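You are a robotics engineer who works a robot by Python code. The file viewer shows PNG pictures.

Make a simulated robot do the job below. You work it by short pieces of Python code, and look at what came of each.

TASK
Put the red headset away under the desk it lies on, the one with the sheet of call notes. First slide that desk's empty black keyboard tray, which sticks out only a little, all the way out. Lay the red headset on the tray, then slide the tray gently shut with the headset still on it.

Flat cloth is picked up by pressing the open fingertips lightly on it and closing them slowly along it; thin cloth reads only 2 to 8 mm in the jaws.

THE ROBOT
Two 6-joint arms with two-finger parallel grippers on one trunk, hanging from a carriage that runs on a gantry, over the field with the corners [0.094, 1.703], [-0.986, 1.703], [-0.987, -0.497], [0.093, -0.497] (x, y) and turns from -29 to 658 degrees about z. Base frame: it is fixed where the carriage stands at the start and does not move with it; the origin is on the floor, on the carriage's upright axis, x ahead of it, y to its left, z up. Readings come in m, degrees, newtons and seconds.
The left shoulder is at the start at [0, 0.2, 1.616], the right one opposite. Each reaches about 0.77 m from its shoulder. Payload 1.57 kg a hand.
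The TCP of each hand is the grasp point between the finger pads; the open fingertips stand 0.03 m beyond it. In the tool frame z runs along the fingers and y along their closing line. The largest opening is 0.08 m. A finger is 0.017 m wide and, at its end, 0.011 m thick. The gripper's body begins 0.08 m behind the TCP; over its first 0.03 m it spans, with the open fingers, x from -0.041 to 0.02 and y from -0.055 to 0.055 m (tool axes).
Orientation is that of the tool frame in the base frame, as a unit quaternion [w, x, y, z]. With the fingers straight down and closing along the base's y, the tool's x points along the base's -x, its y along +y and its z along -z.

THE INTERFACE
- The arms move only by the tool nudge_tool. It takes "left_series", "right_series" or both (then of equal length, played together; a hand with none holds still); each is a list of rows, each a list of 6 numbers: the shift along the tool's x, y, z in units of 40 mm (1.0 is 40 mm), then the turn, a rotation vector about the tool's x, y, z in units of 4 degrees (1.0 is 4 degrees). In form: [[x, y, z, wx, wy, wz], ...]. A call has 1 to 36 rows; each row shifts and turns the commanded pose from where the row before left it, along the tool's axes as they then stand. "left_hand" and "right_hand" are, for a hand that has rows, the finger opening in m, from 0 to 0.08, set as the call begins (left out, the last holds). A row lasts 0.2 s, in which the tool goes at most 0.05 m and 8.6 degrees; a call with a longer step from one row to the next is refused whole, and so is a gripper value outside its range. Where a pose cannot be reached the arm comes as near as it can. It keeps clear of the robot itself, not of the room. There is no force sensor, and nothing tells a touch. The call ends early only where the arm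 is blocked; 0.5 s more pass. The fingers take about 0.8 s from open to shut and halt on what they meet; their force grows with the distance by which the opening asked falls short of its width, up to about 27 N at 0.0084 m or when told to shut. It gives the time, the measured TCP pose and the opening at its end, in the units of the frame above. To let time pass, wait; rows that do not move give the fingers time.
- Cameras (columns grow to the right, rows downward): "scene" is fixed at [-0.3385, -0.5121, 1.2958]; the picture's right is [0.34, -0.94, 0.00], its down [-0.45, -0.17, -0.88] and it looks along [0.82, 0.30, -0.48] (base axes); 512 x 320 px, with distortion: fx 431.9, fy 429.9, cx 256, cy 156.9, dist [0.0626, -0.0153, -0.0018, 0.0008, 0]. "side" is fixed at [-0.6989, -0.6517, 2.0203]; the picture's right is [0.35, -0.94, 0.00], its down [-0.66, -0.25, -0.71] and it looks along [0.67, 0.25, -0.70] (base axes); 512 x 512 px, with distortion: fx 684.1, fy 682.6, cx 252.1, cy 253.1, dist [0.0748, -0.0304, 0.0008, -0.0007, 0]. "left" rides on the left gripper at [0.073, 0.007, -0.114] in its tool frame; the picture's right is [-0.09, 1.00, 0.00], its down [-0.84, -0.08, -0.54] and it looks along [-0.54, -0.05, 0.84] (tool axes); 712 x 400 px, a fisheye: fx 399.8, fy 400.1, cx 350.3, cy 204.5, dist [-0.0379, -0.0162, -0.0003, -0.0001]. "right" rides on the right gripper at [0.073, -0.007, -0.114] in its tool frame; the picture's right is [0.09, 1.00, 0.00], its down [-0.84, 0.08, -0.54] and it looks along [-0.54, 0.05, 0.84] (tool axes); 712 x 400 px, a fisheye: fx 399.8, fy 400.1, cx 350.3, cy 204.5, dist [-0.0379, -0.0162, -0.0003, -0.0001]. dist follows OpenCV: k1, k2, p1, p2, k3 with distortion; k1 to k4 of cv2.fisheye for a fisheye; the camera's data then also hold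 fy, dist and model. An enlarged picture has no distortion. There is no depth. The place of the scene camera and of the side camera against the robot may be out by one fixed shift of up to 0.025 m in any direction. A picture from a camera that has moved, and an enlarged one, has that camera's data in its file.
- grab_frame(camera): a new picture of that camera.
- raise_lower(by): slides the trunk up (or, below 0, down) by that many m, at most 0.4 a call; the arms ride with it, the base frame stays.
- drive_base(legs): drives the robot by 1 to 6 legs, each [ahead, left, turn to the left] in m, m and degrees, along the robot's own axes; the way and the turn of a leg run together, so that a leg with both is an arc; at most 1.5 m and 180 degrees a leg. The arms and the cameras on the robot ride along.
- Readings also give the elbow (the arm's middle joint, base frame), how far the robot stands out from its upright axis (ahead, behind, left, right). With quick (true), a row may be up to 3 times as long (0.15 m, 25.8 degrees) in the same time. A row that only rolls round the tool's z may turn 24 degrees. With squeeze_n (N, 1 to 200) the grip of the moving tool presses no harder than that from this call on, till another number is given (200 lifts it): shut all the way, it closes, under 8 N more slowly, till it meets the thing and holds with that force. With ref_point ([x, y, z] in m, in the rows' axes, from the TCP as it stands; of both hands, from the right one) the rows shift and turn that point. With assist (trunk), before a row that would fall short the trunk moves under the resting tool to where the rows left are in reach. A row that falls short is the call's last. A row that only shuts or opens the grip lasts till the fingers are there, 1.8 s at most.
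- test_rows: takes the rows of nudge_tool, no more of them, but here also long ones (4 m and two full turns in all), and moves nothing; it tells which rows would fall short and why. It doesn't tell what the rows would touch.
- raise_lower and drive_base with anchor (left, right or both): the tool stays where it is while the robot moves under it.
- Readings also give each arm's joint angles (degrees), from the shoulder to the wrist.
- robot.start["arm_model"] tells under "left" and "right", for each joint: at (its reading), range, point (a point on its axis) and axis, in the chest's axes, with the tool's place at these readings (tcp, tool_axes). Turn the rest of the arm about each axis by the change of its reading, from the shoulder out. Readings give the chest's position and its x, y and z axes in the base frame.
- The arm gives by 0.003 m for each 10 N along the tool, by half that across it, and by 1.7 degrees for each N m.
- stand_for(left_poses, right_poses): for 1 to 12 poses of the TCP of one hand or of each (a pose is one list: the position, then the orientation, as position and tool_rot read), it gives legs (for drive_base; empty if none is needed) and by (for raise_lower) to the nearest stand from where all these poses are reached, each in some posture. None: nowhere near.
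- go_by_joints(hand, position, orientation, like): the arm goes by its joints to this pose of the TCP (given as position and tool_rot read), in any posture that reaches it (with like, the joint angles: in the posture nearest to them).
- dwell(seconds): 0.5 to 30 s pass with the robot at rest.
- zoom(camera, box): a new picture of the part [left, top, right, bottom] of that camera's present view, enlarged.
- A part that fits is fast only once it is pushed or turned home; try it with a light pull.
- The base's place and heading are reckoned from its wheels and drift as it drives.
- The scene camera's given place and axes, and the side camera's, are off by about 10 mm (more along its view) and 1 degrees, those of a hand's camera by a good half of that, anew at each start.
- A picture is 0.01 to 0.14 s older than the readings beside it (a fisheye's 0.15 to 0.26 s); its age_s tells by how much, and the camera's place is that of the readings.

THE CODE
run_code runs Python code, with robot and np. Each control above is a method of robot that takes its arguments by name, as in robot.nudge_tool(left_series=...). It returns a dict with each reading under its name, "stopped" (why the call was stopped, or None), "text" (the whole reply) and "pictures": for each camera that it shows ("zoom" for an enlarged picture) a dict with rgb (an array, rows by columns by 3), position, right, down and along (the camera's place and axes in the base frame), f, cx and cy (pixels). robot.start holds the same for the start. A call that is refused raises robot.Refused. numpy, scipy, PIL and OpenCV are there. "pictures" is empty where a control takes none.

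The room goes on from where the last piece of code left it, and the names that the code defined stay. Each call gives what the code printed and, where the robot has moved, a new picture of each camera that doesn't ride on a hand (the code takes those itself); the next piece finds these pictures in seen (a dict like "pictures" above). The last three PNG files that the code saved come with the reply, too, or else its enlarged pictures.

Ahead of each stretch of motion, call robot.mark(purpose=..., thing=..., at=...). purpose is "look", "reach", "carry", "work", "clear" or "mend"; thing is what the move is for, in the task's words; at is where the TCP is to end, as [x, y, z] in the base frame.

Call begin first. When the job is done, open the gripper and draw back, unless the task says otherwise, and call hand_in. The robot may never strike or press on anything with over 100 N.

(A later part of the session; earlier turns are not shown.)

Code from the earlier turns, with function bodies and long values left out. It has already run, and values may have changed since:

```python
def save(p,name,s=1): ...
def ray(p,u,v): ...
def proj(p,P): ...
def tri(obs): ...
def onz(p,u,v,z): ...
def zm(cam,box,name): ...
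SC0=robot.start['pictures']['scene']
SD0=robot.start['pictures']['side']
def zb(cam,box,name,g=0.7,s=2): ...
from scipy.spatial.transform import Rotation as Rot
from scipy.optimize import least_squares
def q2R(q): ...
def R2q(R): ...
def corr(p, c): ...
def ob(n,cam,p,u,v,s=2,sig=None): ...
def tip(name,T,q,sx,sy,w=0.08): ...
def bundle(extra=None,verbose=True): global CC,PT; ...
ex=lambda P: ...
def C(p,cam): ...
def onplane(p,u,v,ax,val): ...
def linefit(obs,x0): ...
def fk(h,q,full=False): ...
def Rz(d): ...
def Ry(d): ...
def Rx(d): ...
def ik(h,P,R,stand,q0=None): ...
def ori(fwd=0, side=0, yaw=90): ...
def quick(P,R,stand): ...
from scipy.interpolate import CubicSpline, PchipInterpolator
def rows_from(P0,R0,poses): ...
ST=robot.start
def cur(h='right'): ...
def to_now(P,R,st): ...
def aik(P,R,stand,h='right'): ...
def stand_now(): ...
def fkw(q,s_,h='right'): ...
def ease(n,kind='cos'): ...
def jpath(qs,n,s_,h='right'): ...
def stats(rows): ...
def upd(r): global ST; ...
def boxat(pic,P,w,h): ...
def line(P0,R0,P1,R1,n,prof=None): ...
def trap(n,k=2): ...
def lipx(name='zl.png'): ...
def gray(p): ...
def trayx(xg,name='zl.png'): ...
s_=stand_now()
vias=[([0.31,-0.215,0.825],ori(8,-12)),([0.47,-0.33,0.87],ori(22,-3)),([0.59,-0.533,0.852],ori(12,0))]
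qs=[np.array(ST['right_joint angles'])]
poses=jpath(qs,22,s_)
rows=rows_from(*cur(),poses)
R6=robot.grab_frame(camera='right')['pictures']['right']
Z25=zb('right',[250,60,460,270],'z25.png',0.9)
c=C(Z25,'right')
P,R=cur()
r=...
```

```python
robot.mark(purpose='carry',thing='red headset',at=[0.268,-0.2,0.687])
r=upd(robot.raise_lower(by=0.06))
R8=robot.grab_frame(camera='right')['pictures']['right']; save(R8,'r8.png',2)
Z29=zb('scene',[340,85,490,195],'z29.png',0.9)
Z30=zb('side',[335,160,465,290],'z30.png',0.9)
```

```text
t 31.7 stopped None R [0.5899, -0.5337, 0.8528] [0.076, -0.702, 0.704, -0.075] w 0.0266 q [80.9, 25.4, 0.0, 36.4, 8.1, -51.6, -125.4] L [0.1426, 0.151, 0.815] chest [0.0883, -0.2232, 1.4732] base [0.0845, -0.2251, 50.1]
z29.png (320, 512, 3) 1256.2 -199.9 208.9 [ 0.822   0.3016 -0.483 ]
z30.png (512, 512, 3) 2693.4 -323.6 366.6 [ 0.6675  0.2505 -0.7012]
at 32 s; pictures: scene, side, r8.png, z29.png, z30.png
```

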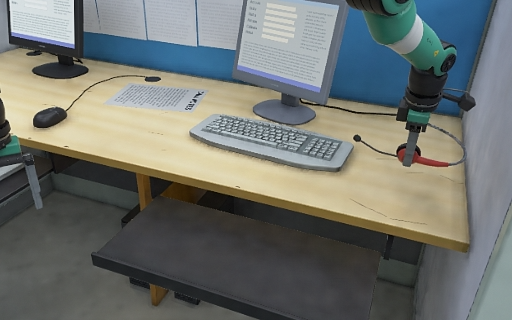

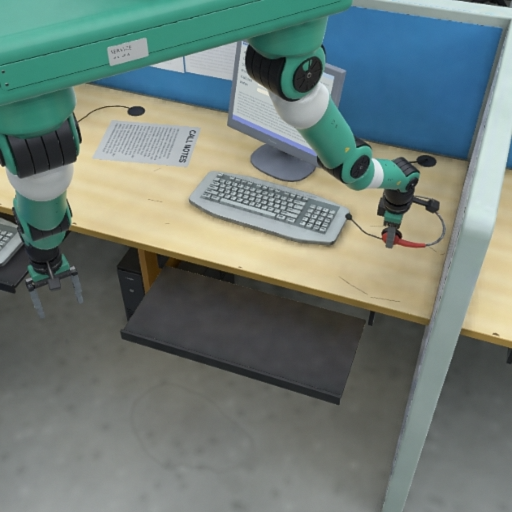

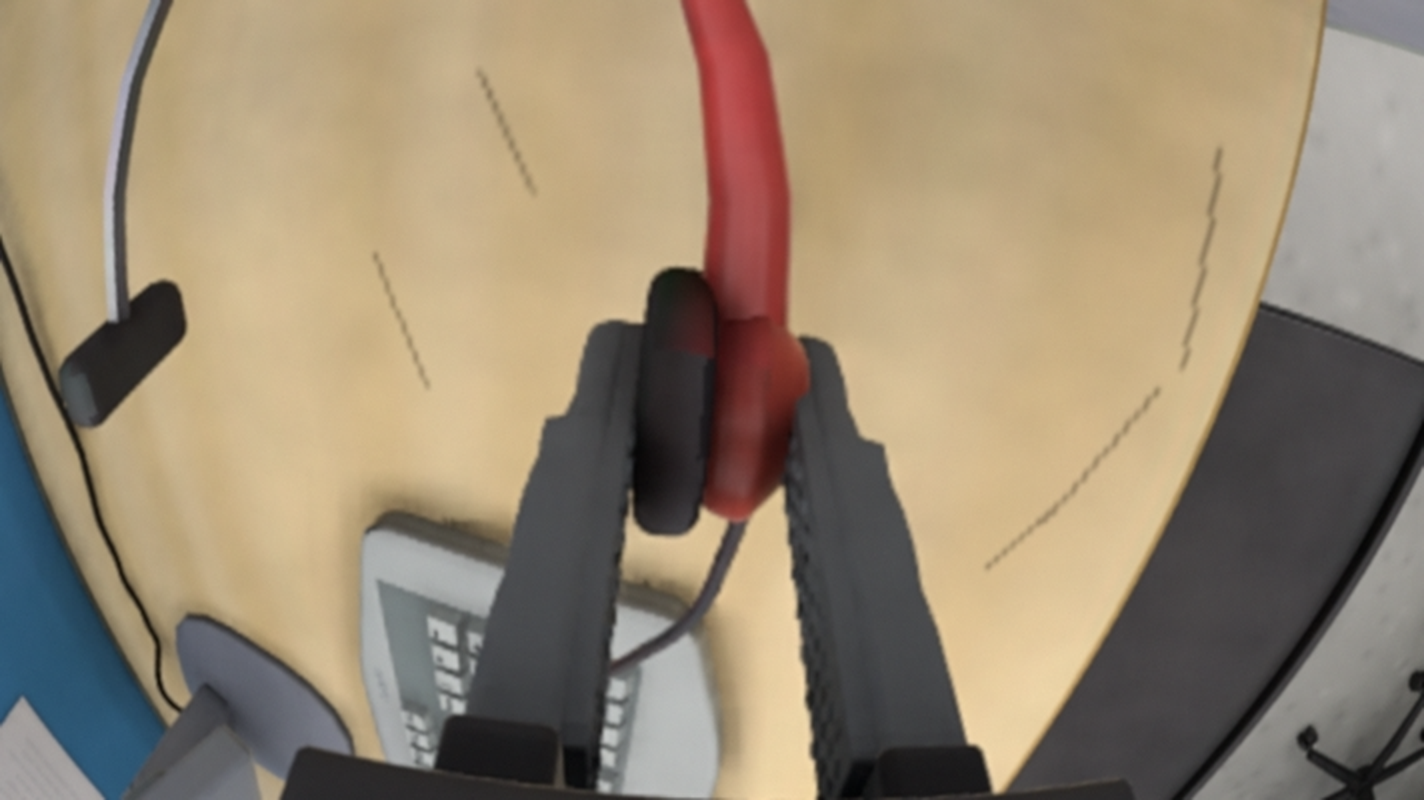

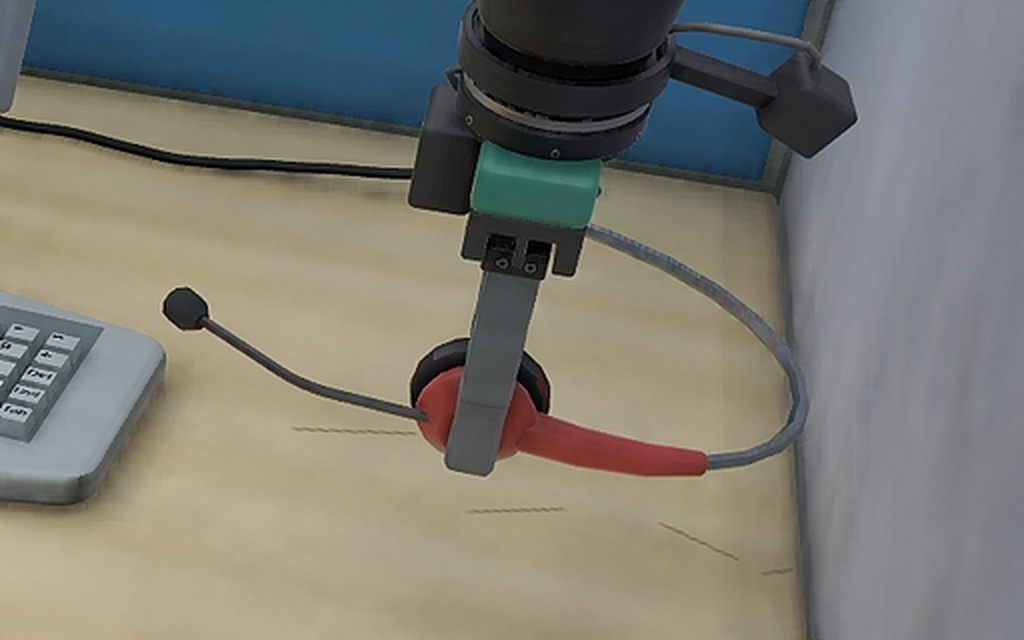

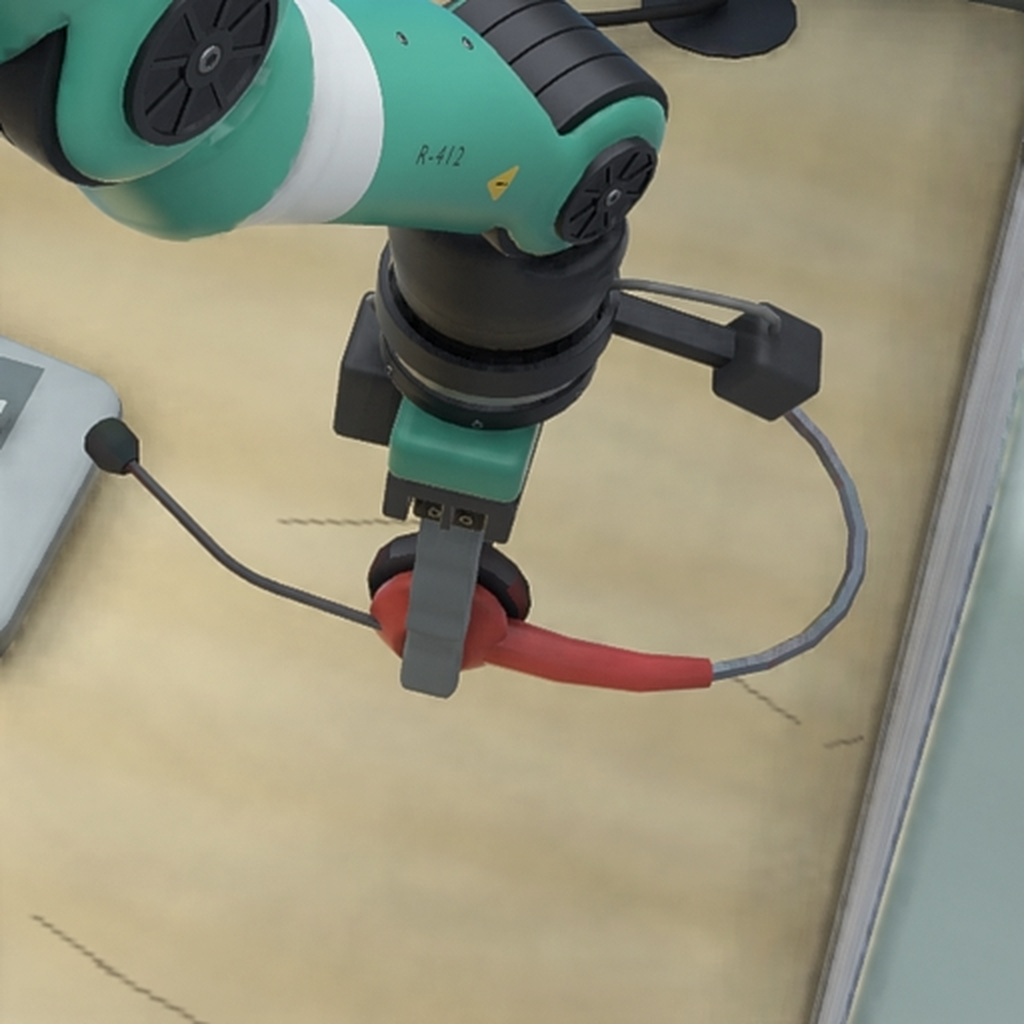

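```python
HM={'mic':[0.6394,-0.4136,0.7651],'redend':[0.6117,-0.6174,0.7596],'boom':[0.5895,-0.5147,0.7737],'pad':[0.7402,-0.5341,0.7725],'padtop':[0.7394,-0.5337,0.7951],'padjoin':[0.7388,-0.5432,0.7731],'cush':[0.6087,-0.5321,0.7747]}
HM={k:np.array(v) for k,v in HM.items()}
OFF=np.array([0.0035,0.0,0])  # world = reading + OFF
a,b,c=C(Z29,'scene'),C(Z30,'side'),C(R8,'right'); c['position']=c['position']+OFF
obsH=[('mic',a,185/2,309/2),('mic',b,112/2,446/2),('redend',a,704/2,463/2),('redend',b,710/2,672/2),('boom',a,426/2,417/2),('cush',a,480/2,401/2),('cush',b,449/2,593/2),
      ('pad',c,123/2,353/2),('padjoin',c,118/2,318/2),('padtop',c,77/2,396/2),('cush',c,674/2,401/2)]
def fitH(obs,x0):
    def res(x):
        Rh=Rot.from_rotvec(x[3:]).as_matrix(); out=[]
        for n,p,u,v in obs:
            X=Rh@(HM[n]-HM['cush'])+x[:3]; o,d=ray(p,u,v); out+=list(np.cross(d,X-o)*1000)
        return out
    s=least_squares(res,x0); return s.x,np.round(np.linalg.norm(np.reshape(s.fun,(-1,3)),axis=1),1)
x,e=fitH(obsH,[0.607,-0.533,0.836,0,-0.2,0]); print(x[:3].round(4),np.degrees(x[3:]).round(1),e)
P,R=cur(); Rh=Rot.from_rotvec(x[3:]).as_matrix()
Rflat=Rh.T@R; print('tool for flat headset: z',Rflat[:,2].round(3),'y',Rflat[:,1].round(3))
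cushT=R.T@(x[:3]-OFF-P); print('cushion in tool',cushT.round(4)); RhT=R.T@Rh
Z31=zb('scene',[130,180,210,230],'z31.png',0.5)
Z32=zb('side',[135,245,205,315],'z32.png',0.5)
```

```text
[ 0.602  -0.5315  0.8372] [  0.8 -12.9   0.6] [0.  0.7 0.9 0.5 0.9 2.3 0.9 0.8 0.5 1.2 1.2]
tool for flat headset: z [-0.011 -0.014 -1.   ] y [-1.     0.011  0.011]
cushion in tool [-0.0022 -0.0051  0.0171]
z31.png (320, 512, 3) 2753.7 802.4 -147.6 [ 0.822   0.3016 -0.483 ]
z32.png (512, 512, 3) 4998.1 854.2 59.0 [ 0.6675  0.2505 -0.7012]
at 32 s; pictures: z31.png, z32.png
```

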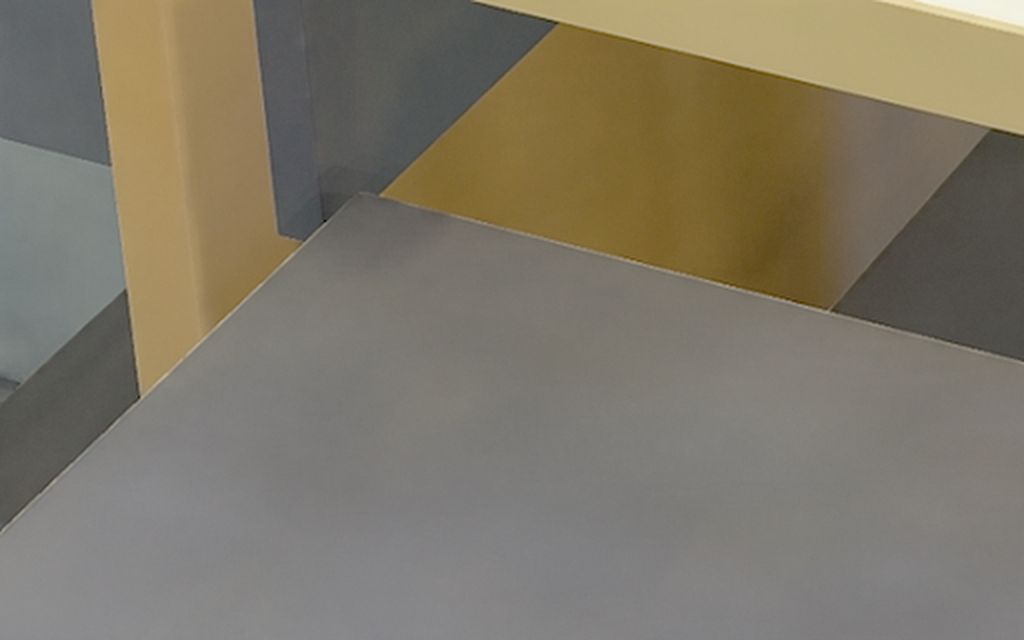

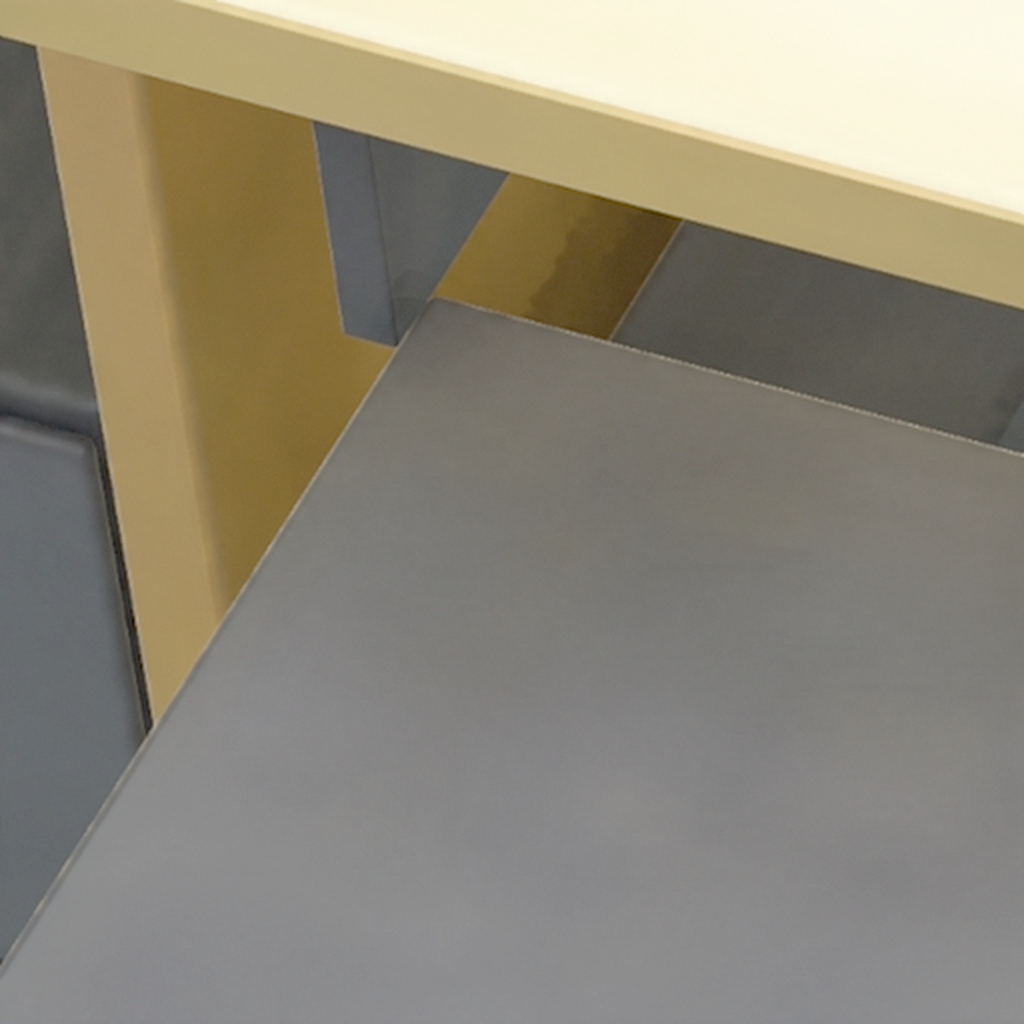

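```python
print(tri([(C(Z31,'scene'),180.5,96.5),(C(Z32,'side'),217,148.5)]),onplane(C(Z31,'scene'),180.5,96.5,1,0.056),onplane(C(Z32,'side'),217,148.5,1,0.056))
pts=[HM['mic']+[0,0.008,-0.008],HM['redend'],[0.63,-0.645,0.752],[0.66,-0.652,0.750],[0.70,-0.63,0.755],[0.73,-0.585,0.763],[0.746,-0.534,0.749],[0.746,-0.534,0.796],[0.6087,-0.532,0.748],[0.581,-0.532,0.765]]
HT=np.array([RhT@(np.array(p)-HM['cush'])+cushT for p in pts]+[[0,0.025,0.03],[0,-0.025,0.03]])
def clear(P_,R_,T=None):
    T=HT if T is None else T
    X=P_+OFF+T@R_.T
    def box(lo,hi): return np.linalg.norm(np.maximum(0,np.maximum(np.array(lo)-X,X-hi)),axis=1).min()
    return {'desk':round(box([0.442,-0.68,0.723],[1.2,2,0.748]),3),'kb':round(box([0.58,-0.40,0.748],[0.78,0.08,0.782]),3),'part':round(box([0.27,-0.75,0],[1.2,-0.672,1.25]),3),'tray':round(box([0.2195,-0.52,0.62],[0.48,0.06,0.654]),3)}
s_=stand_now()
Rp=Ry(-0.5)@Rflat   # pad a hair high, so that the cup lands first
vias=[([0.545,-0.44,0.855],ori(21,0)),([0.44,-0.28,0.848],ori(19,-6)),([0.315,-0.205,0.812],ori(8,-7)),([0.270,-0.20,0.760],Rp)]
qs=[np.array(ST['right_joint angles'])]
for P_,R_ in vias:
    q,e=ik('right',P_,R_,s_,qs[-1]); qs.append(q); print(q.round(0),round(e,2))
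poses=jpath(qs,28,s_); poses[-1]=(np.array(vias[-1][0]),vias[-1][1])
for P_,R_ in poses: print(P_.round(3),R_[:,2].round(2),list(map(float,clear(P_,R_).values())))
rows=rows_from(*cur(),poses); print(stats(rows)); print(robot.test_rows(right_series=rows)['text'])
```

```text
(array([0.4756, 0.0571, 0.6426]), [0.0, 0.0]) [0.474  0.056  0.6439] [0.4739 0.056  0.6447]
[  71.   -1.    0.   73.   10.  -53. -116.] 0.0
[ 29. -20.   0.  88.  -1. -49. -69.] 0.0
[-20. -18.   0.  80.  -6. -52. -17.] 0.0
[-29.  -5.   0.  52.  -0. -48. -10.] 0.0
[ 0.589 -0.533  0.853] [ 0.21  0.   -0.98] [0.064, 0.047, 0.022, 0.19]
[ 0.587 -0.531  0.852] [ 0.22 -0.   -0.97] [0.063, 0.046, 0.024, 0.188]
[ 0.585 -0.527  0.851] [ 0.24 -0.01 -0.97] [0.062, 0.045, 0.028, 0.186]
[ 0.582 -0.521  0.851] [ 0.26 -0.01 -0.97] [0.062, 0.045, 0.034, 0.184]
[ 0.578 -0.511  0.851] [ 0.28 -0.02 -0.96] [0.062, 0.045, 0.043, 0.182]
[ 0.572 -0.498  0.852] [ 0.31 -0.02 -0.95] [0.064, 0.047, 0.057, 0.181]
[ 0.566 -0.48   0.854] [ 0.34 -0.02 -0.94] [0.067, 0.05, 0.074, 0.18]
[ 0.556 -0.459  0.856] [ 0.35 -0.01 -0.94] [0.069, 0.054, 0.096, 0.178]
[ 0.542 -0.435  0.854] [ 0.36  0.   -0.93] [0.068, 0.049, 0.12, 0.172]
[ 0.524 -0.406  0.851] [ 0.35  0.02 -0.94] [0.064, 0.044, 0.15, 0.164]
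[ 0.502 -0.372  0.849] [ 0.34  0.04 -0.94] [0.062, 0.061, 0.185, 0.159]
[ 0.479 -0.34   0.848] [ 0.33  0.05 -0.94] [0.06, 0.067, 0.218, 0.156]
[ 0.457 -0.311  0.848] [ 0.33  0.07 -0.94] [0.06, 0.058, 0.248, 0.154]
[ 0.442 -0.285  0.848] [ 0.33  0.1  -0.94] [0.06, 0.061, 0.275, 0.155]
[ 0.43  -0.259  0.847] [ 0.31  0.13 -0.94] [0.055, 0.063, 0.302, 0.149]
[ 0.409 -0.235  0.843] [ 0.28  0.15 -0.95] [0.047, 0.065, 0.328, 0.141]
[ 0.385 -0.217  0.837] [ 0.24  0.17 -0.96] [0.041, 0.067, 0.346, 0.133]
[ 0.36  -0.206  0.83 ] [ 0.2   0.16 -0.97] [0.036, 0.078, 0.357, 0.124]
[ 0.338 -0.202  0.823] [ 0.17  0.15 -0.97] [0.041, 0.095, 0.36, 0.117]
[ 0.321 -0.203  0.816] [ 0.15  0.13 -0.98] [0.036, 0.109, 0.358, 0.111]
[ 0.31  -0.206  0.808] [ 0.13  0.11 -0.99] [0.036, 0.12, 0.355, 0.105]
[ 0.299 -0.206  0.796] [ 0.1   0.09 -0.99] [0.022, 0.131, 0.354, 0.095]
[ 0.29  -0.204  0.785] [ 0.07  0.06 -1.  ] [0.007, 0.141, 0.355, 0.085]
[ 0.282 -0.202  0.775] [ 0.05  0.04 -1.  ] [0.012, 0.15, 0.355, 0.077]
[ 0.277 -0.201  0.768] [ 0.02  0.02 -1.  ] [0.018, 0.157, 0.355, 0.07]
[ 0.273 -0.2    0.763] [ 0.01 -0.   -1.  ] [0.022, 0.161, 0.355, 0.066]
[ 0.271 -0.2    0.761] [ 0.   -0.01 -1.  ] [0.025, 0.164, 0.354, 0.063]
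[ 0.27 -0.2   0.76] [-0.   -0.01 -1.  ] [0.026, 0.164, 0.354, 0.062]
n=28 max step 0.040 m 2.5 deg
every row is in reach
at 32 s; pictures: scene, side
```

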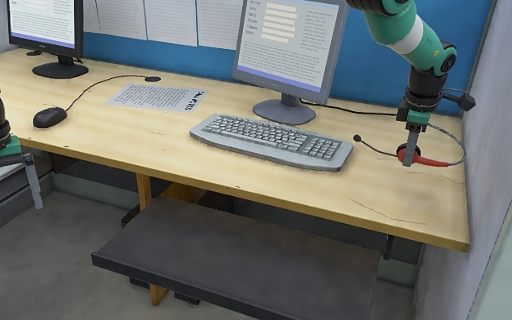

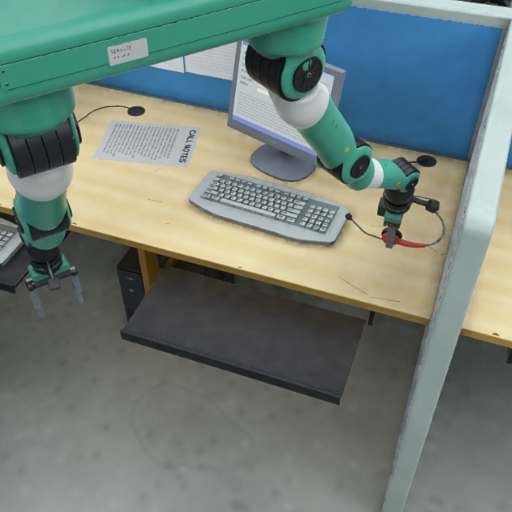

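```python
vias=[([0.545,-0.44,0.855],ori(21,0)),([0.43,-0.27,0.85],ori(19,-7)),([0.292,-0.20,0.818],ori(6,-9)),([0.270,-0.20,0.765],Rp)]
qs=[np.array(ST['right_joint angles'])]
for P_,R_ in vias:
    q,e=ik('right',P_,R_,s_,qs[-1]); qs.append(q); print(q.round(0),round(e,2))
poses=jpath(qs,28,s_); poses[-1]=(np.array(vias[-1][0]),vias[-1][1])
cl=np.array([list(clear(P_,R_).values()) for P_,R_ in poses]); print(cl.min(0))
rows=rows_from(*cur(),poses); print(stats(rows)); t=robot.test_rows(right_series=rows)['text']; print(t)
if t.startswith('every') and cl.min()>0.018:
    r=upd(robot.nudge_tool(right_series=rows))
    R9=robot.grab_frame(camera='right')['pictures']['right']; save(R9,'r9.png',2)
    P,R=cur()
    Z33=zb('scene',boxat(C(SC0,'scene'),P+[0.05,0,-0.03],192,120),'z33.png',0.7)
    Z34=zb('side',boxat(C(SD0,'side'),P+[0.05,0,-0.03],140,140),'z34.png',0.7)
```

```text
[  71.   -1.    0.   73.   10.  -53. -116.] 0.0
[ 25. -21.   0.  90.  -2. -48. -65.] 0.0
[-27. -20.   0.  83.  -5. -52. -11.] 0.0
[-29.  -6.   0.  55.  -0. -50. -10.] 0.0
[0.017 0.044 0.022 0.067]
n=28 max step 0.040 m 3.3 deg
every row is in reach
at 32 s; pictures: scene, side
```

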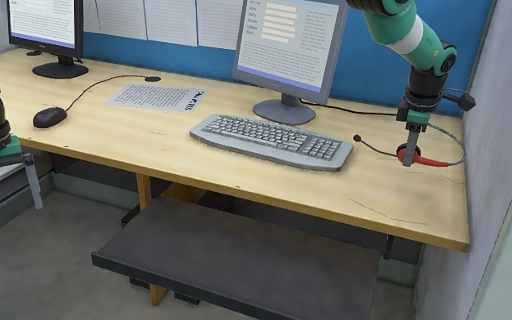

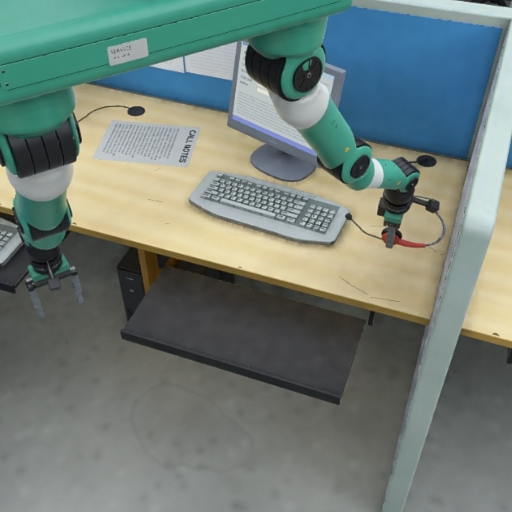

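```python
r=upd(robot.nudge_tool(right_series=rows))
R9=robot.grab_frame(camera='right')['pictures']['right']; save(R9,'r9.png',2)
P,R=cur()
Z33=zb('scene',boxat(C(SC0,'scene'),P+[0.05,0,-0.03],192,120),'z33.png',0.7)
Z34=zb('side',boxat(C(SD0,'side'),P+[0.05,0,-0.03],140,140),'z34.png',0.7)
print(P+OFF+HT@R.T)
```

```text
t 37.8 stopped None R [0.2685, -0.2017, 0.7658] [-0.009, -0.705, 0.71, -0.003] w 0.0266 q [-29.4, -6.5, 0.0, 56.2, 0.4, -50.6, -10.7] L [0.1427, 0.151, 0.8151] chest [0.0884, -0.2233, 1.4732] base [0.0846, -0.2251, 50.1]
z33.png (320, 512, 3) 1151.0 348.5 -19.1 [ 0.822   0.3016 -0.483 ]
z34.png (512, 512, 3) 2503.4 343.8 58.9 [ 0.6675  0.2505 -0.7012]
[[ 0.30723257 -0.07326036  0.73071152]
 [ 0.28037636 -0.28516035  0.73386092]
 [ 0.29880566 -0.31271207  0.72639945]
 [ 0.32883835 -0.31959813  0.7244969 ]
 [ 0.36873729 -0.29742075  0.72952062]
 [ 0.39853667 -0.25227375  0.73744182]
 [ 0.41436649 -0.20125742  0.7233085 ]
 [ 0.41425036 -0.20109867  0.77030808]
 [ 0.27706246 -0.19981277  0.72196435]
 [ 0.24932077 -0.1998667   0.73889614]
 [ 0.24674533 -0.20202942  0.73601589]
 [ 0.29674229 -0.20238634  0.7355949 ]]
at 38 s; pictures: scene, side, r9.png, z33.png, z34.png
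```

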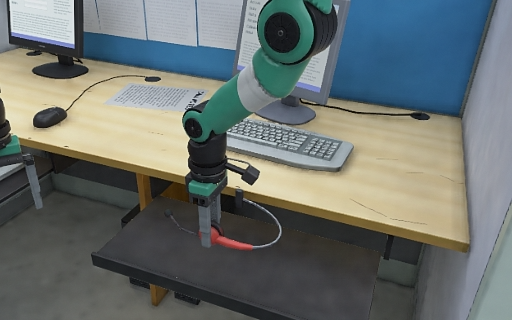

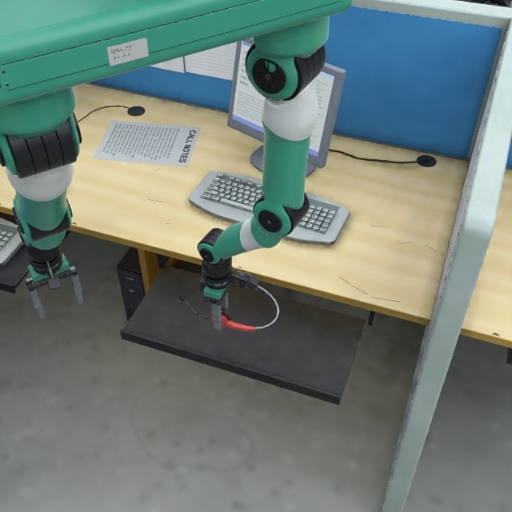

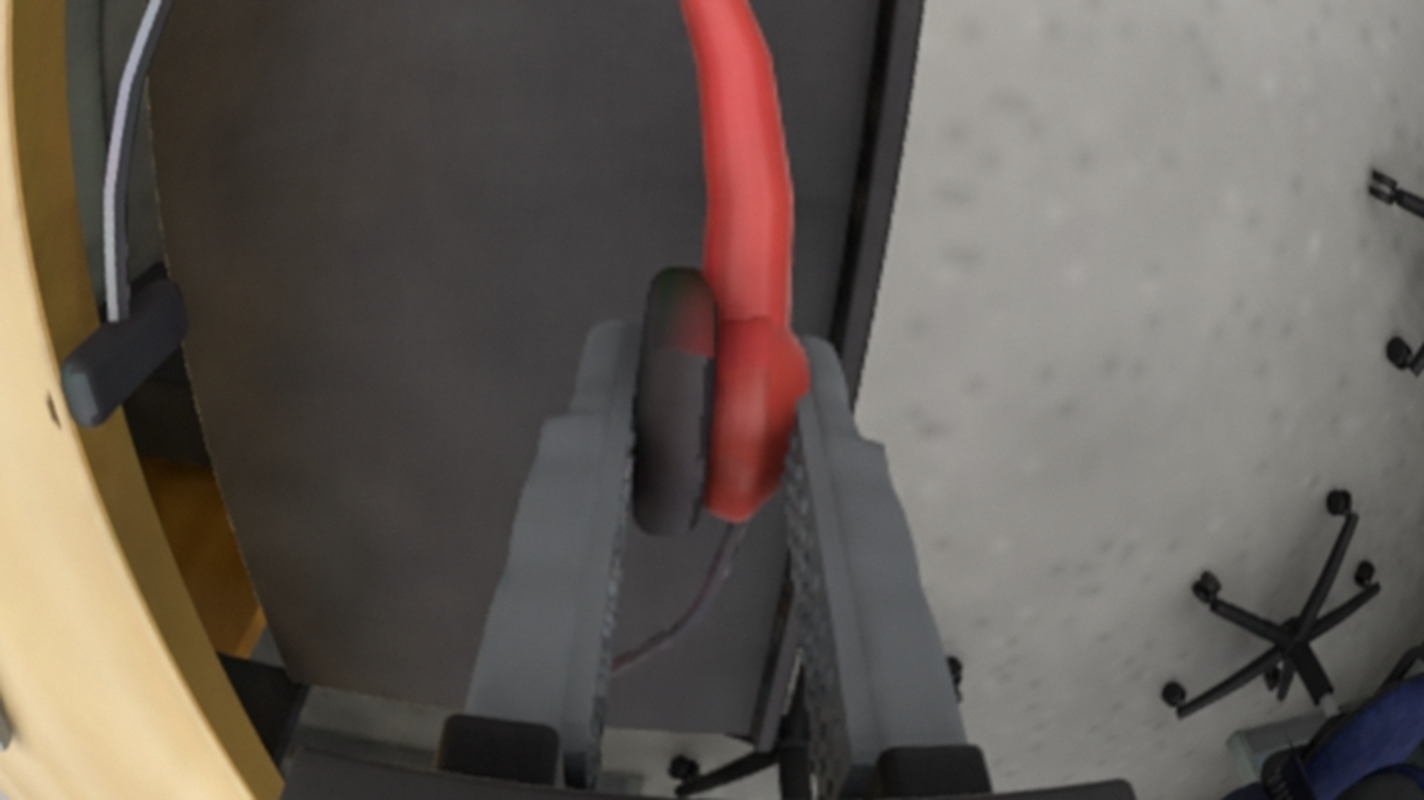

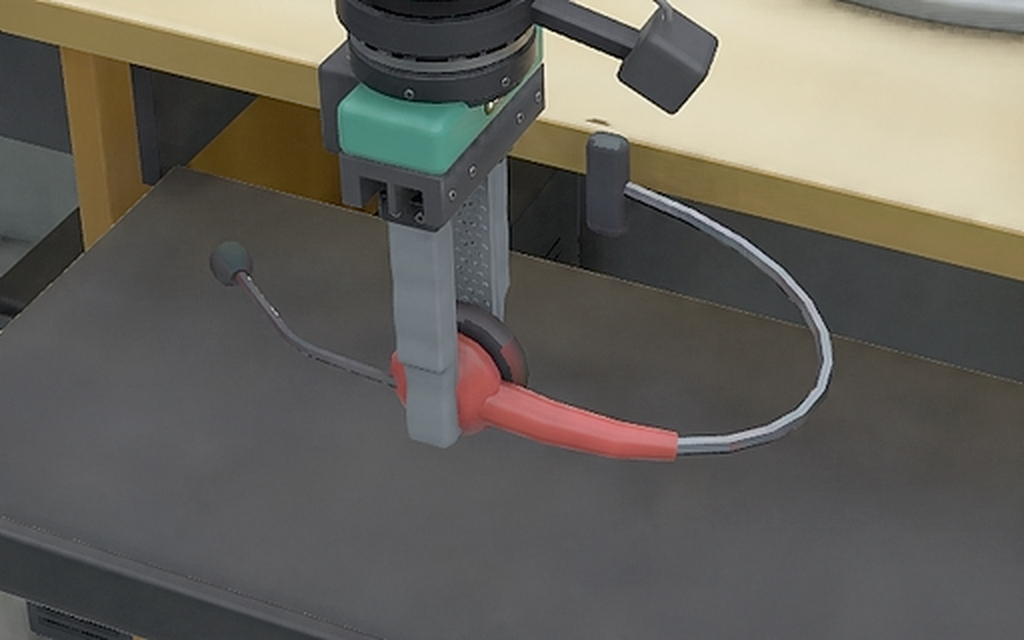

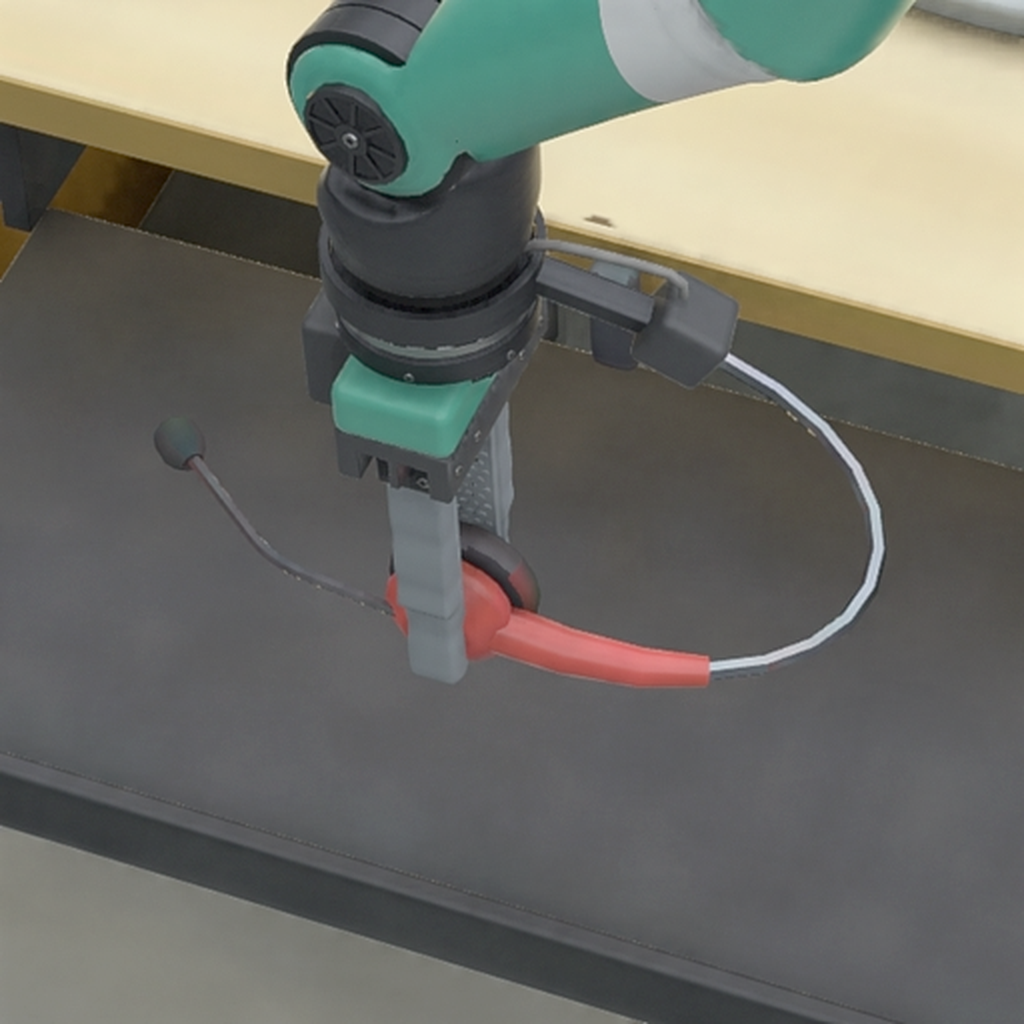

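```python
a,b,c=C(Z33,'scene'),C(Z34,'side'),C(R9,'right'); c['position']=c['position']+OFF
obsH=[('mic',a,231/2,263/2),('mic',b,179/2,443/2),('redend',a,676/2,445/2),('redend',b,708/2,671/2),('pad',a,607/2,184/2),('padjoin',a,626/2,187/2),
      ('pad',c,124/2,353/2),('padjoin',c,118/2,318/2),('padtop',c,79/2,396/2),('cush',c,674/2,401/2)]
x,e=fitH(obsH,[0.277,-0.2,0.749,0,0,0]); print(x[:3].round(4),np.degrees(x[3:]).round(1),e)
drop=x[2]-(0.6435+0.0267); print('drop',drop)
if abs(drop-0.0785)<0.003:
    r=upd(robot.raise_lower(by=-round((drop+0.0785)/2,4)))
    R10=robot.grab_frame(camera='right')['pictures']['right']; save(R10,'r10.png',2)
    P,R=cur()
    Z35=zb('scene',boxat(C(SC0,'scene'),P+[0.05,0,-0.03],192,120),'z35.png',0.7)
```

```text
[ 0.2763 -0.1989  0.749 ] [-0.9  0.4 -0.3] [1.1 1.3 0.3 0.5 0.8 0.8 1.8 1.4 1.5 0.5]
drop 0.07884848880202022
t 39.3 stopped None R [0.2691, -0.2008, 0.6877] [-0.007, -0.705, 0.709, -0.004] w 0.0266 q [-29.7, -6.8, 0.0, 57.0, 0.1, -51.1, -10.2] L [0.1434, 0.1512, 0.7346] chest [0.0886, -0.2228, 1.3946] base [0.0845, -0.2251, 50.1]
z35.png (320, 512, 3) 1154.1 348.7 -96.7 [ 0.822   0.3016 -0.483 ]
at 39 s; pictures: scene, side, r10.png, z35.png
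```

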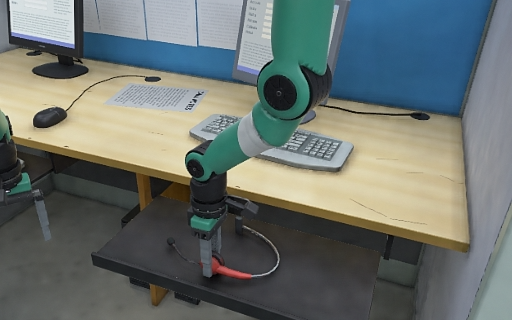

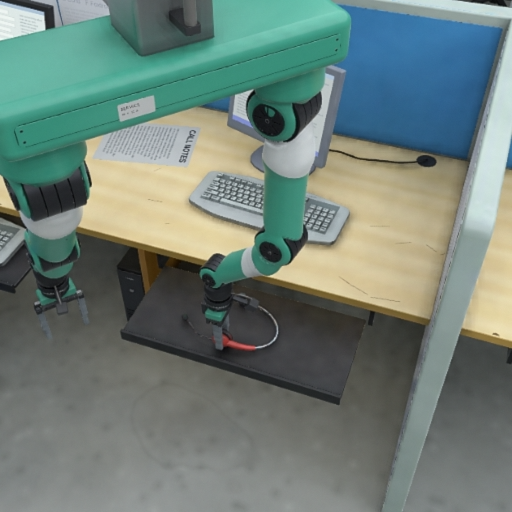

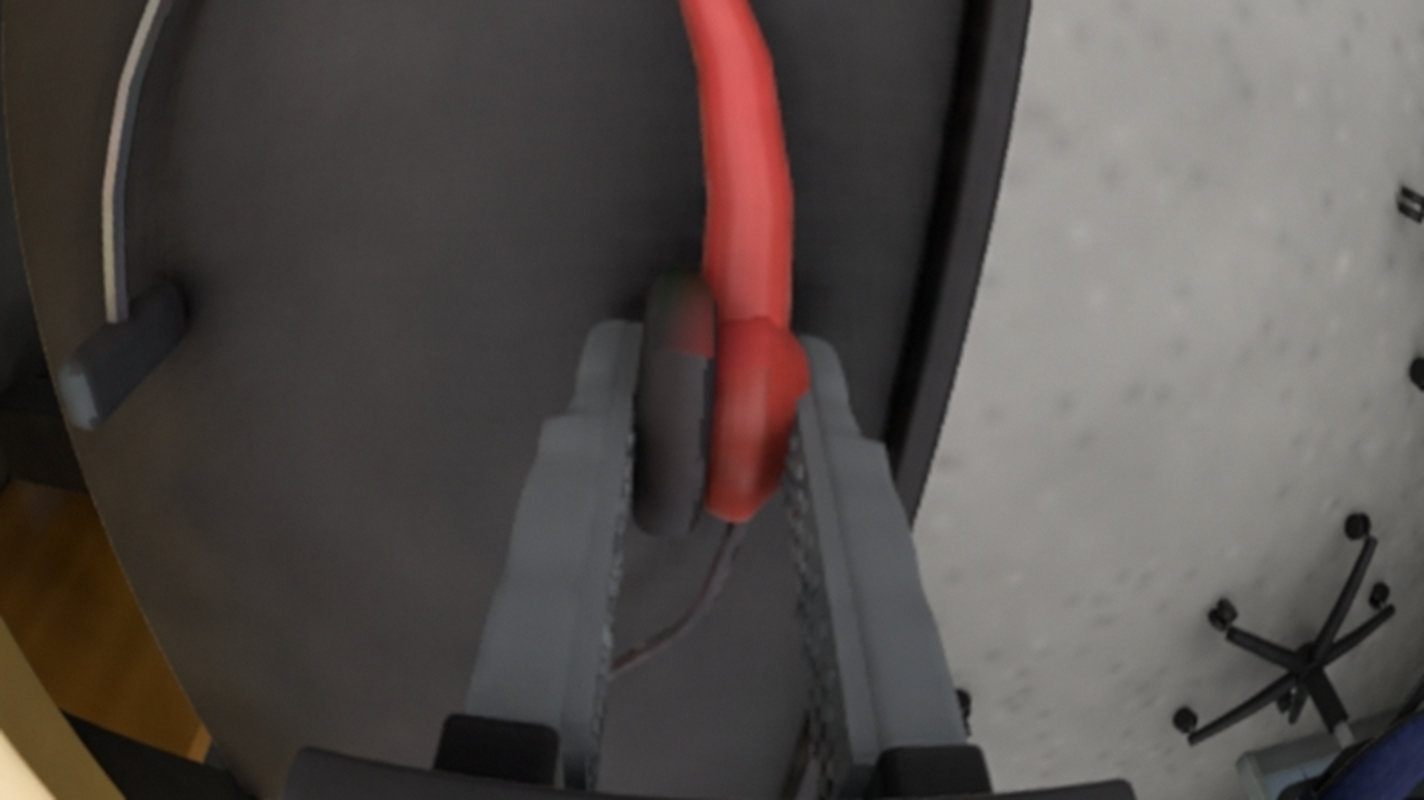

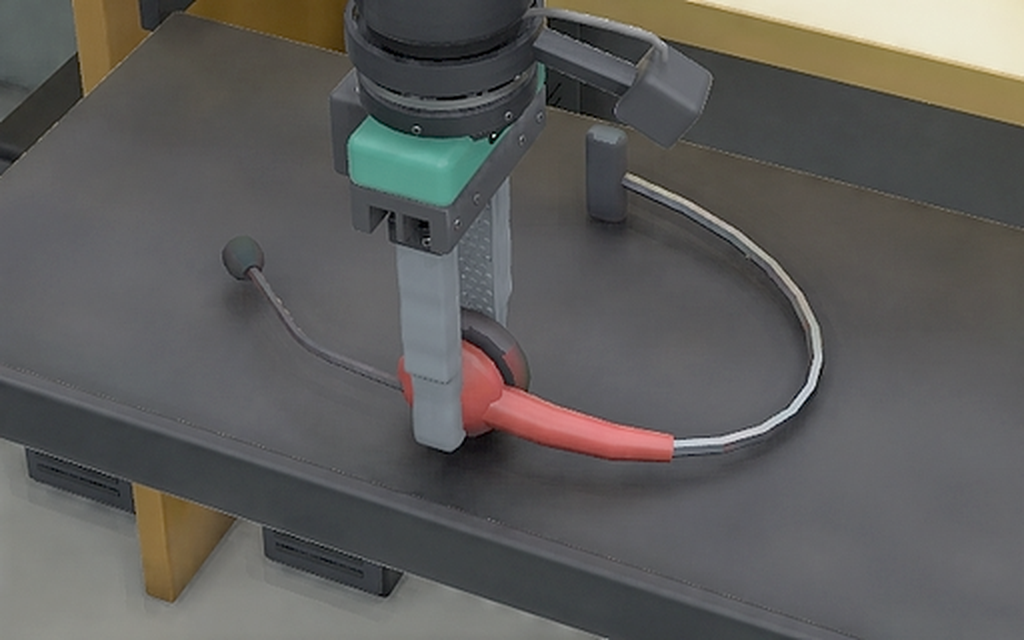

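```python
robot.mark(purpose='clear',thing='red headset',at=[0.17,-0.18,0.742])
r=upd(robot.nudge_tool(right_series=[[0]*6],right_hand=0.05))
R11=robot.grab_frame(camera='right')['pictures']['right']; save(R11,'r11.png',2)
Z36=zb('scene',boxat(C(SC0,'scene'),P+[0.05,0,-0.03],192,120),'z36.png',0.7)
s_=stand_now()
def push_pose(xt,y=-0.18,z=0.638):
    # xt: x (reading frame) of the contact, on the far finger's outer tip
    t=np.clip((xt-0.20)/(0.43-0.20),0,1)
    R_=ori(6+39*t,-17+7*t)
    return np.array([xt,y,z])-R_@np.array([0,-0.009,0.027]),R_
for H in (1.31,1.32,1.33):
    print(H,[ (xt,)+tuple(aik(*push_pose(xt),s_[:3]+(H,))[0][[0,2,3,4]].tolist()) if aik(*push_pose(xt),s_[:3]+(H,))[0] is not None else None for xt in (0.175,0.215,0.26,0.32,0.38,0.43,0.47)])
```

```text
t 40.0 stopped None R [0.2679, -0.202, 0.6872] [-0.007, -0.705, 0.709, -0.004] w 0.0495 q [-29.7, -6.5, 0.0, 56.0, 0.1, -50.4, -10.2] L [0.1434, 0.1511, 0.7344] chest [0.0886, -0.2228, 1.3944] base [0.0846, -0.2251, 50.1]
z36.png (320, 512, 3) 1154.1 348.7 -96.7 [ 0.822   0.3016 -0.483 ]
1.31 [(0.175, -86.0, 81.0, -19.0, -57.0), (0.215, -76.0, 82.0, -20.0, -55.0), (0.26, -69.0, 80.0, -25.0, -57.0), (0.32, -59.0, 74.0, -35.0, -57.0), (0.38, -47.0, 63.0, -49.0, -53.0), (0.43, -37.0, 48.0, -66.0, -49.0), (0.47, -20.0, 47.0, -75.0, -38.0)]
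1.32 [(0.175, -86.0, 77.0, -20.0, -55.0), (0.215, -76.0, 78.0, -21.0, -53.0), (0.26, -69.0, 76.0, -26.0, -55.0), (0.32, -59.0, 70.0, -36.0, -54.0), (0.38, -47.0, 58.0, -51.0, -51.0), (0.43, -37.0, 40.0, -70.0, -47.0), (0.47, -20.0, 38.0, -82.0, -37.0)]
1.33 [(0.175, -86.0, 73.0, -21.0, -52.0), (0.215, -76.0, 74.0, -21.0, -50.0), (0.26, -69.0, 72.0, -27.0, -52.0), (0.32, -59.0, 65.0, -38.0, -52.0), (0.38, -47.0, 52.0, -54.0, -49.0), (0.43, -37.0, 28.0, -77.0, -45.0), (0.47, -20.0, 24.0, -93.0, -36.0)]
at 40 s; pictures: scene, side, r11.png, z36.png
```

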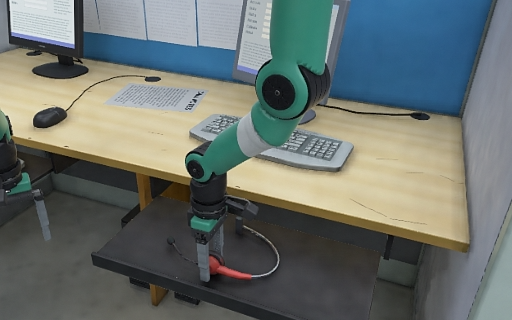

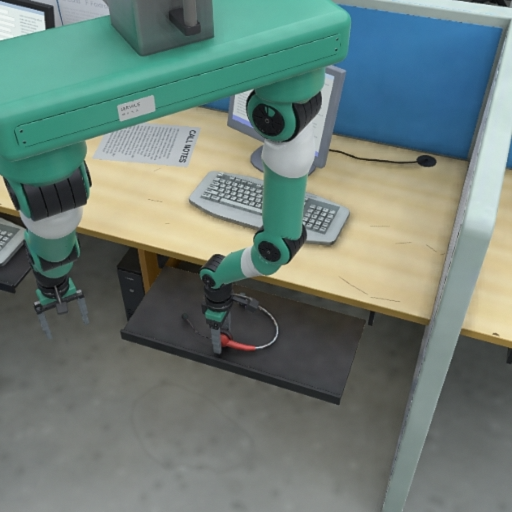

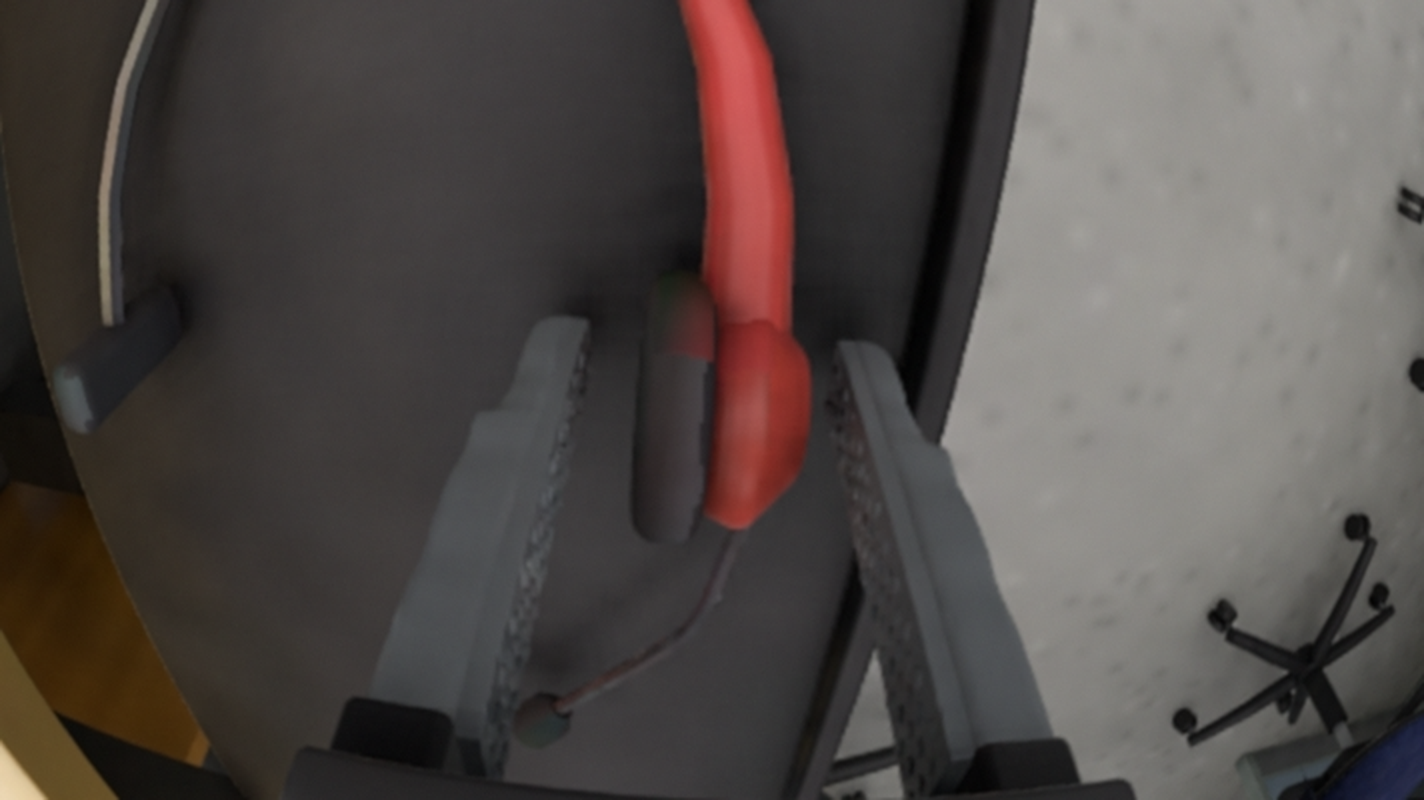

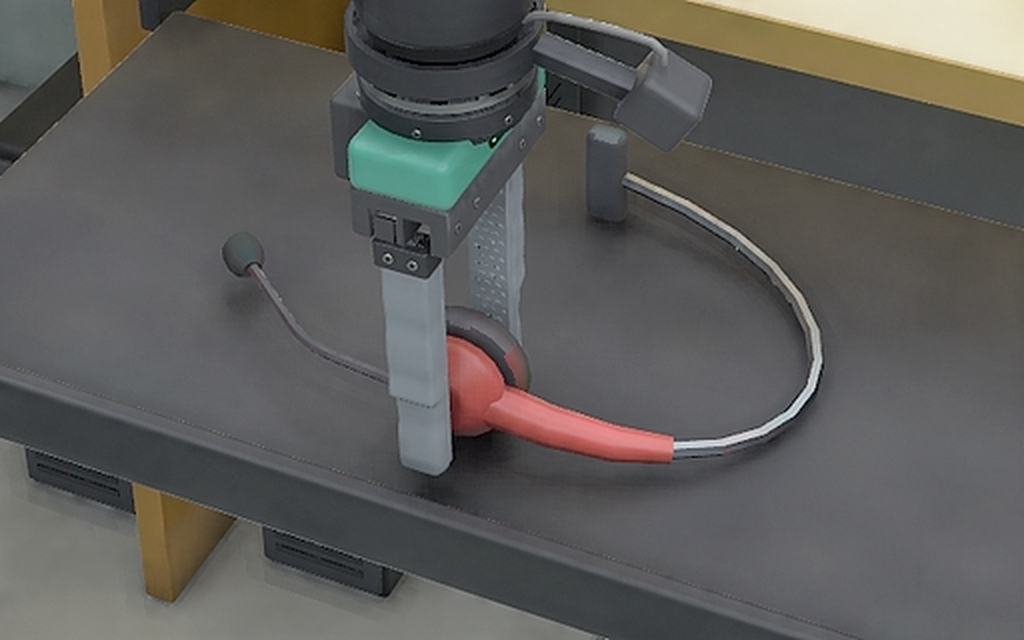

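```python
HP=1.328; dz=HP-s_[3]
Pp,Rpp=push_pose(0.172)
P,R=cur()
W=[(P,R),(P+[0,0.004,0.03],ori(0,-11)),(P+[-0.006,0.010,0.057],ori(1,-21)),(np.array([0.215,-0.188,0.744]),ori(4,-21)),(Pp-[0,0,dz],Rpp)]
def cpath(W,n,prof=None):
    Ps=np.array([w[0] for w in W]); R0=W[0][1]; rv=np.array([Rot.from_matrix(w[1]@R0.T).as_rotvec() for w in W])
    seg=np.r_[0,np.cumsum(np.linalg.norm(np.diff(Ps,axis=0),axis=1))]; seg/=seg[-1]
    f=PchipInterpolator(seg,np.c_[Ps,rv],axis=0)
    return [(f(t)[:3],Rot.from_rotvec(f(t)[3:]).as_matrix()@R0) for t in (ease(n) if prof is None else prof)]
poses=cpath(W,12)
for P_,R_ in poses: print(P_.round(3),(P_+R_@[0.0085,-0.03,0.03]).round(3),aik(P_,R_,s_)[0])
rows=rows_from(P,R,poses); print(stats(rows)); t=robot.test_rows(right_series=rows)['text']; print(t)
if t.startswith('every'):
    r=upd(robot.nudge_tool(right_series=rows))
    if r['stopped'] is None:
        robot.mark(purpose='reach',thing='keyboard tray',at=[round(float(v),3) for v in Pp])
        r=upd(robot.raise_lower(by=round(dz,4)))
        P,R=cur()
        R12=robot.grab_frame(camera='right')['pictures']['right']; save(R12,'r12.png',2)
        Z37=zb('side',boxat(C(SD0,'side'),P+[0.1,0,-0.03],160,160),'z37.png',0.7)
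```

```text
[ 0.268 -0.202  0.69 ] [ 0.298 -0.21   0.66 ] [-30.  -8.  59.   0. -50.]
[ 0.268 -0.201  0.698] [ 0.298 -0.208  0.668] [-29. -12.  64.   1. -50.]
[ 0.268 -0.199  0.711] [ 0.298 -0.203  0.68 ] [-27. -16.  72.   3. -47.]
[ 0.267 -0.196  0.729] [ 0.297 -0.196  0.698] [-26. -22.  79.   5. -42.]
[ 0.261 -0.192  0.744] [ 0.292 -0.189  0.714] [-29. -26.  84.   5. -37.]
[ 0.243 -0.189  0.744] [ 0.275 -0.187  0.714] [-45. -25.  84.  -6. -37.]
[ 0.219 -0.188  0.744] [ 0.251 -0.185  0.715] [-64. -24.  83. -17. -42.]
[ 0.199 -0.188  0.742] [ 0.232 -0.185  0.714] [-75. -22.  81. -21. -47.]
[ 0.183 -0.188  0.738] [ 0.216 -0.186  0.71 ] [-81. -19.  79. -22. -50.]
[ 0.171 -0.188  0.733] [ 0.204 -0.187  0.705] [-85. -17.  76. -21. -52.]
[ 0.163 -0.188  0.73 ] [ 0.196 -0.187  0.702] [-86. -15.  74. -21. -53.]
[ 0.16  -0.188  0.729] [ 0.193 -0.187  0.701] [-87. -14.  73. -21. -53.]
n=12 max step 0.025 m 7.0 deg
every row is in reach
t 42.9 stopped None R [0.1615, -0.1872, 0.7294] [-0.139, 0.703, -0.694, -0.069] w 0.0495 q [-85.9, -14.4, 0.0, 73.6, -20.3, -52.8, 56.4] L [0.1434, 0.1511, 0.7344] chest [0.0886, -0.2228, 1.3945] base [0.0846, -0.2251, 50.1]
t 44.4 stopped None R [0.1602, -0.1864, 0.6628] [-0.139, 0.703, -0.694, -0.069] w 0.0495 q [-85.8, -14.5, 0.0, 73.7, -20.2, -52.9, 56.2] L [0.1432, 0.151, 0.6697] chest [0.0886, -0.2229, 1.3256] base [0.0846, -0.225, 50.1]
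z37.png (512, 512, 3) 2193.8 374.4 -50.6 [ 0.6675  0.2505 -0.7012]
at 44 s; pictures: scene, side, r12.png, z37.png
```

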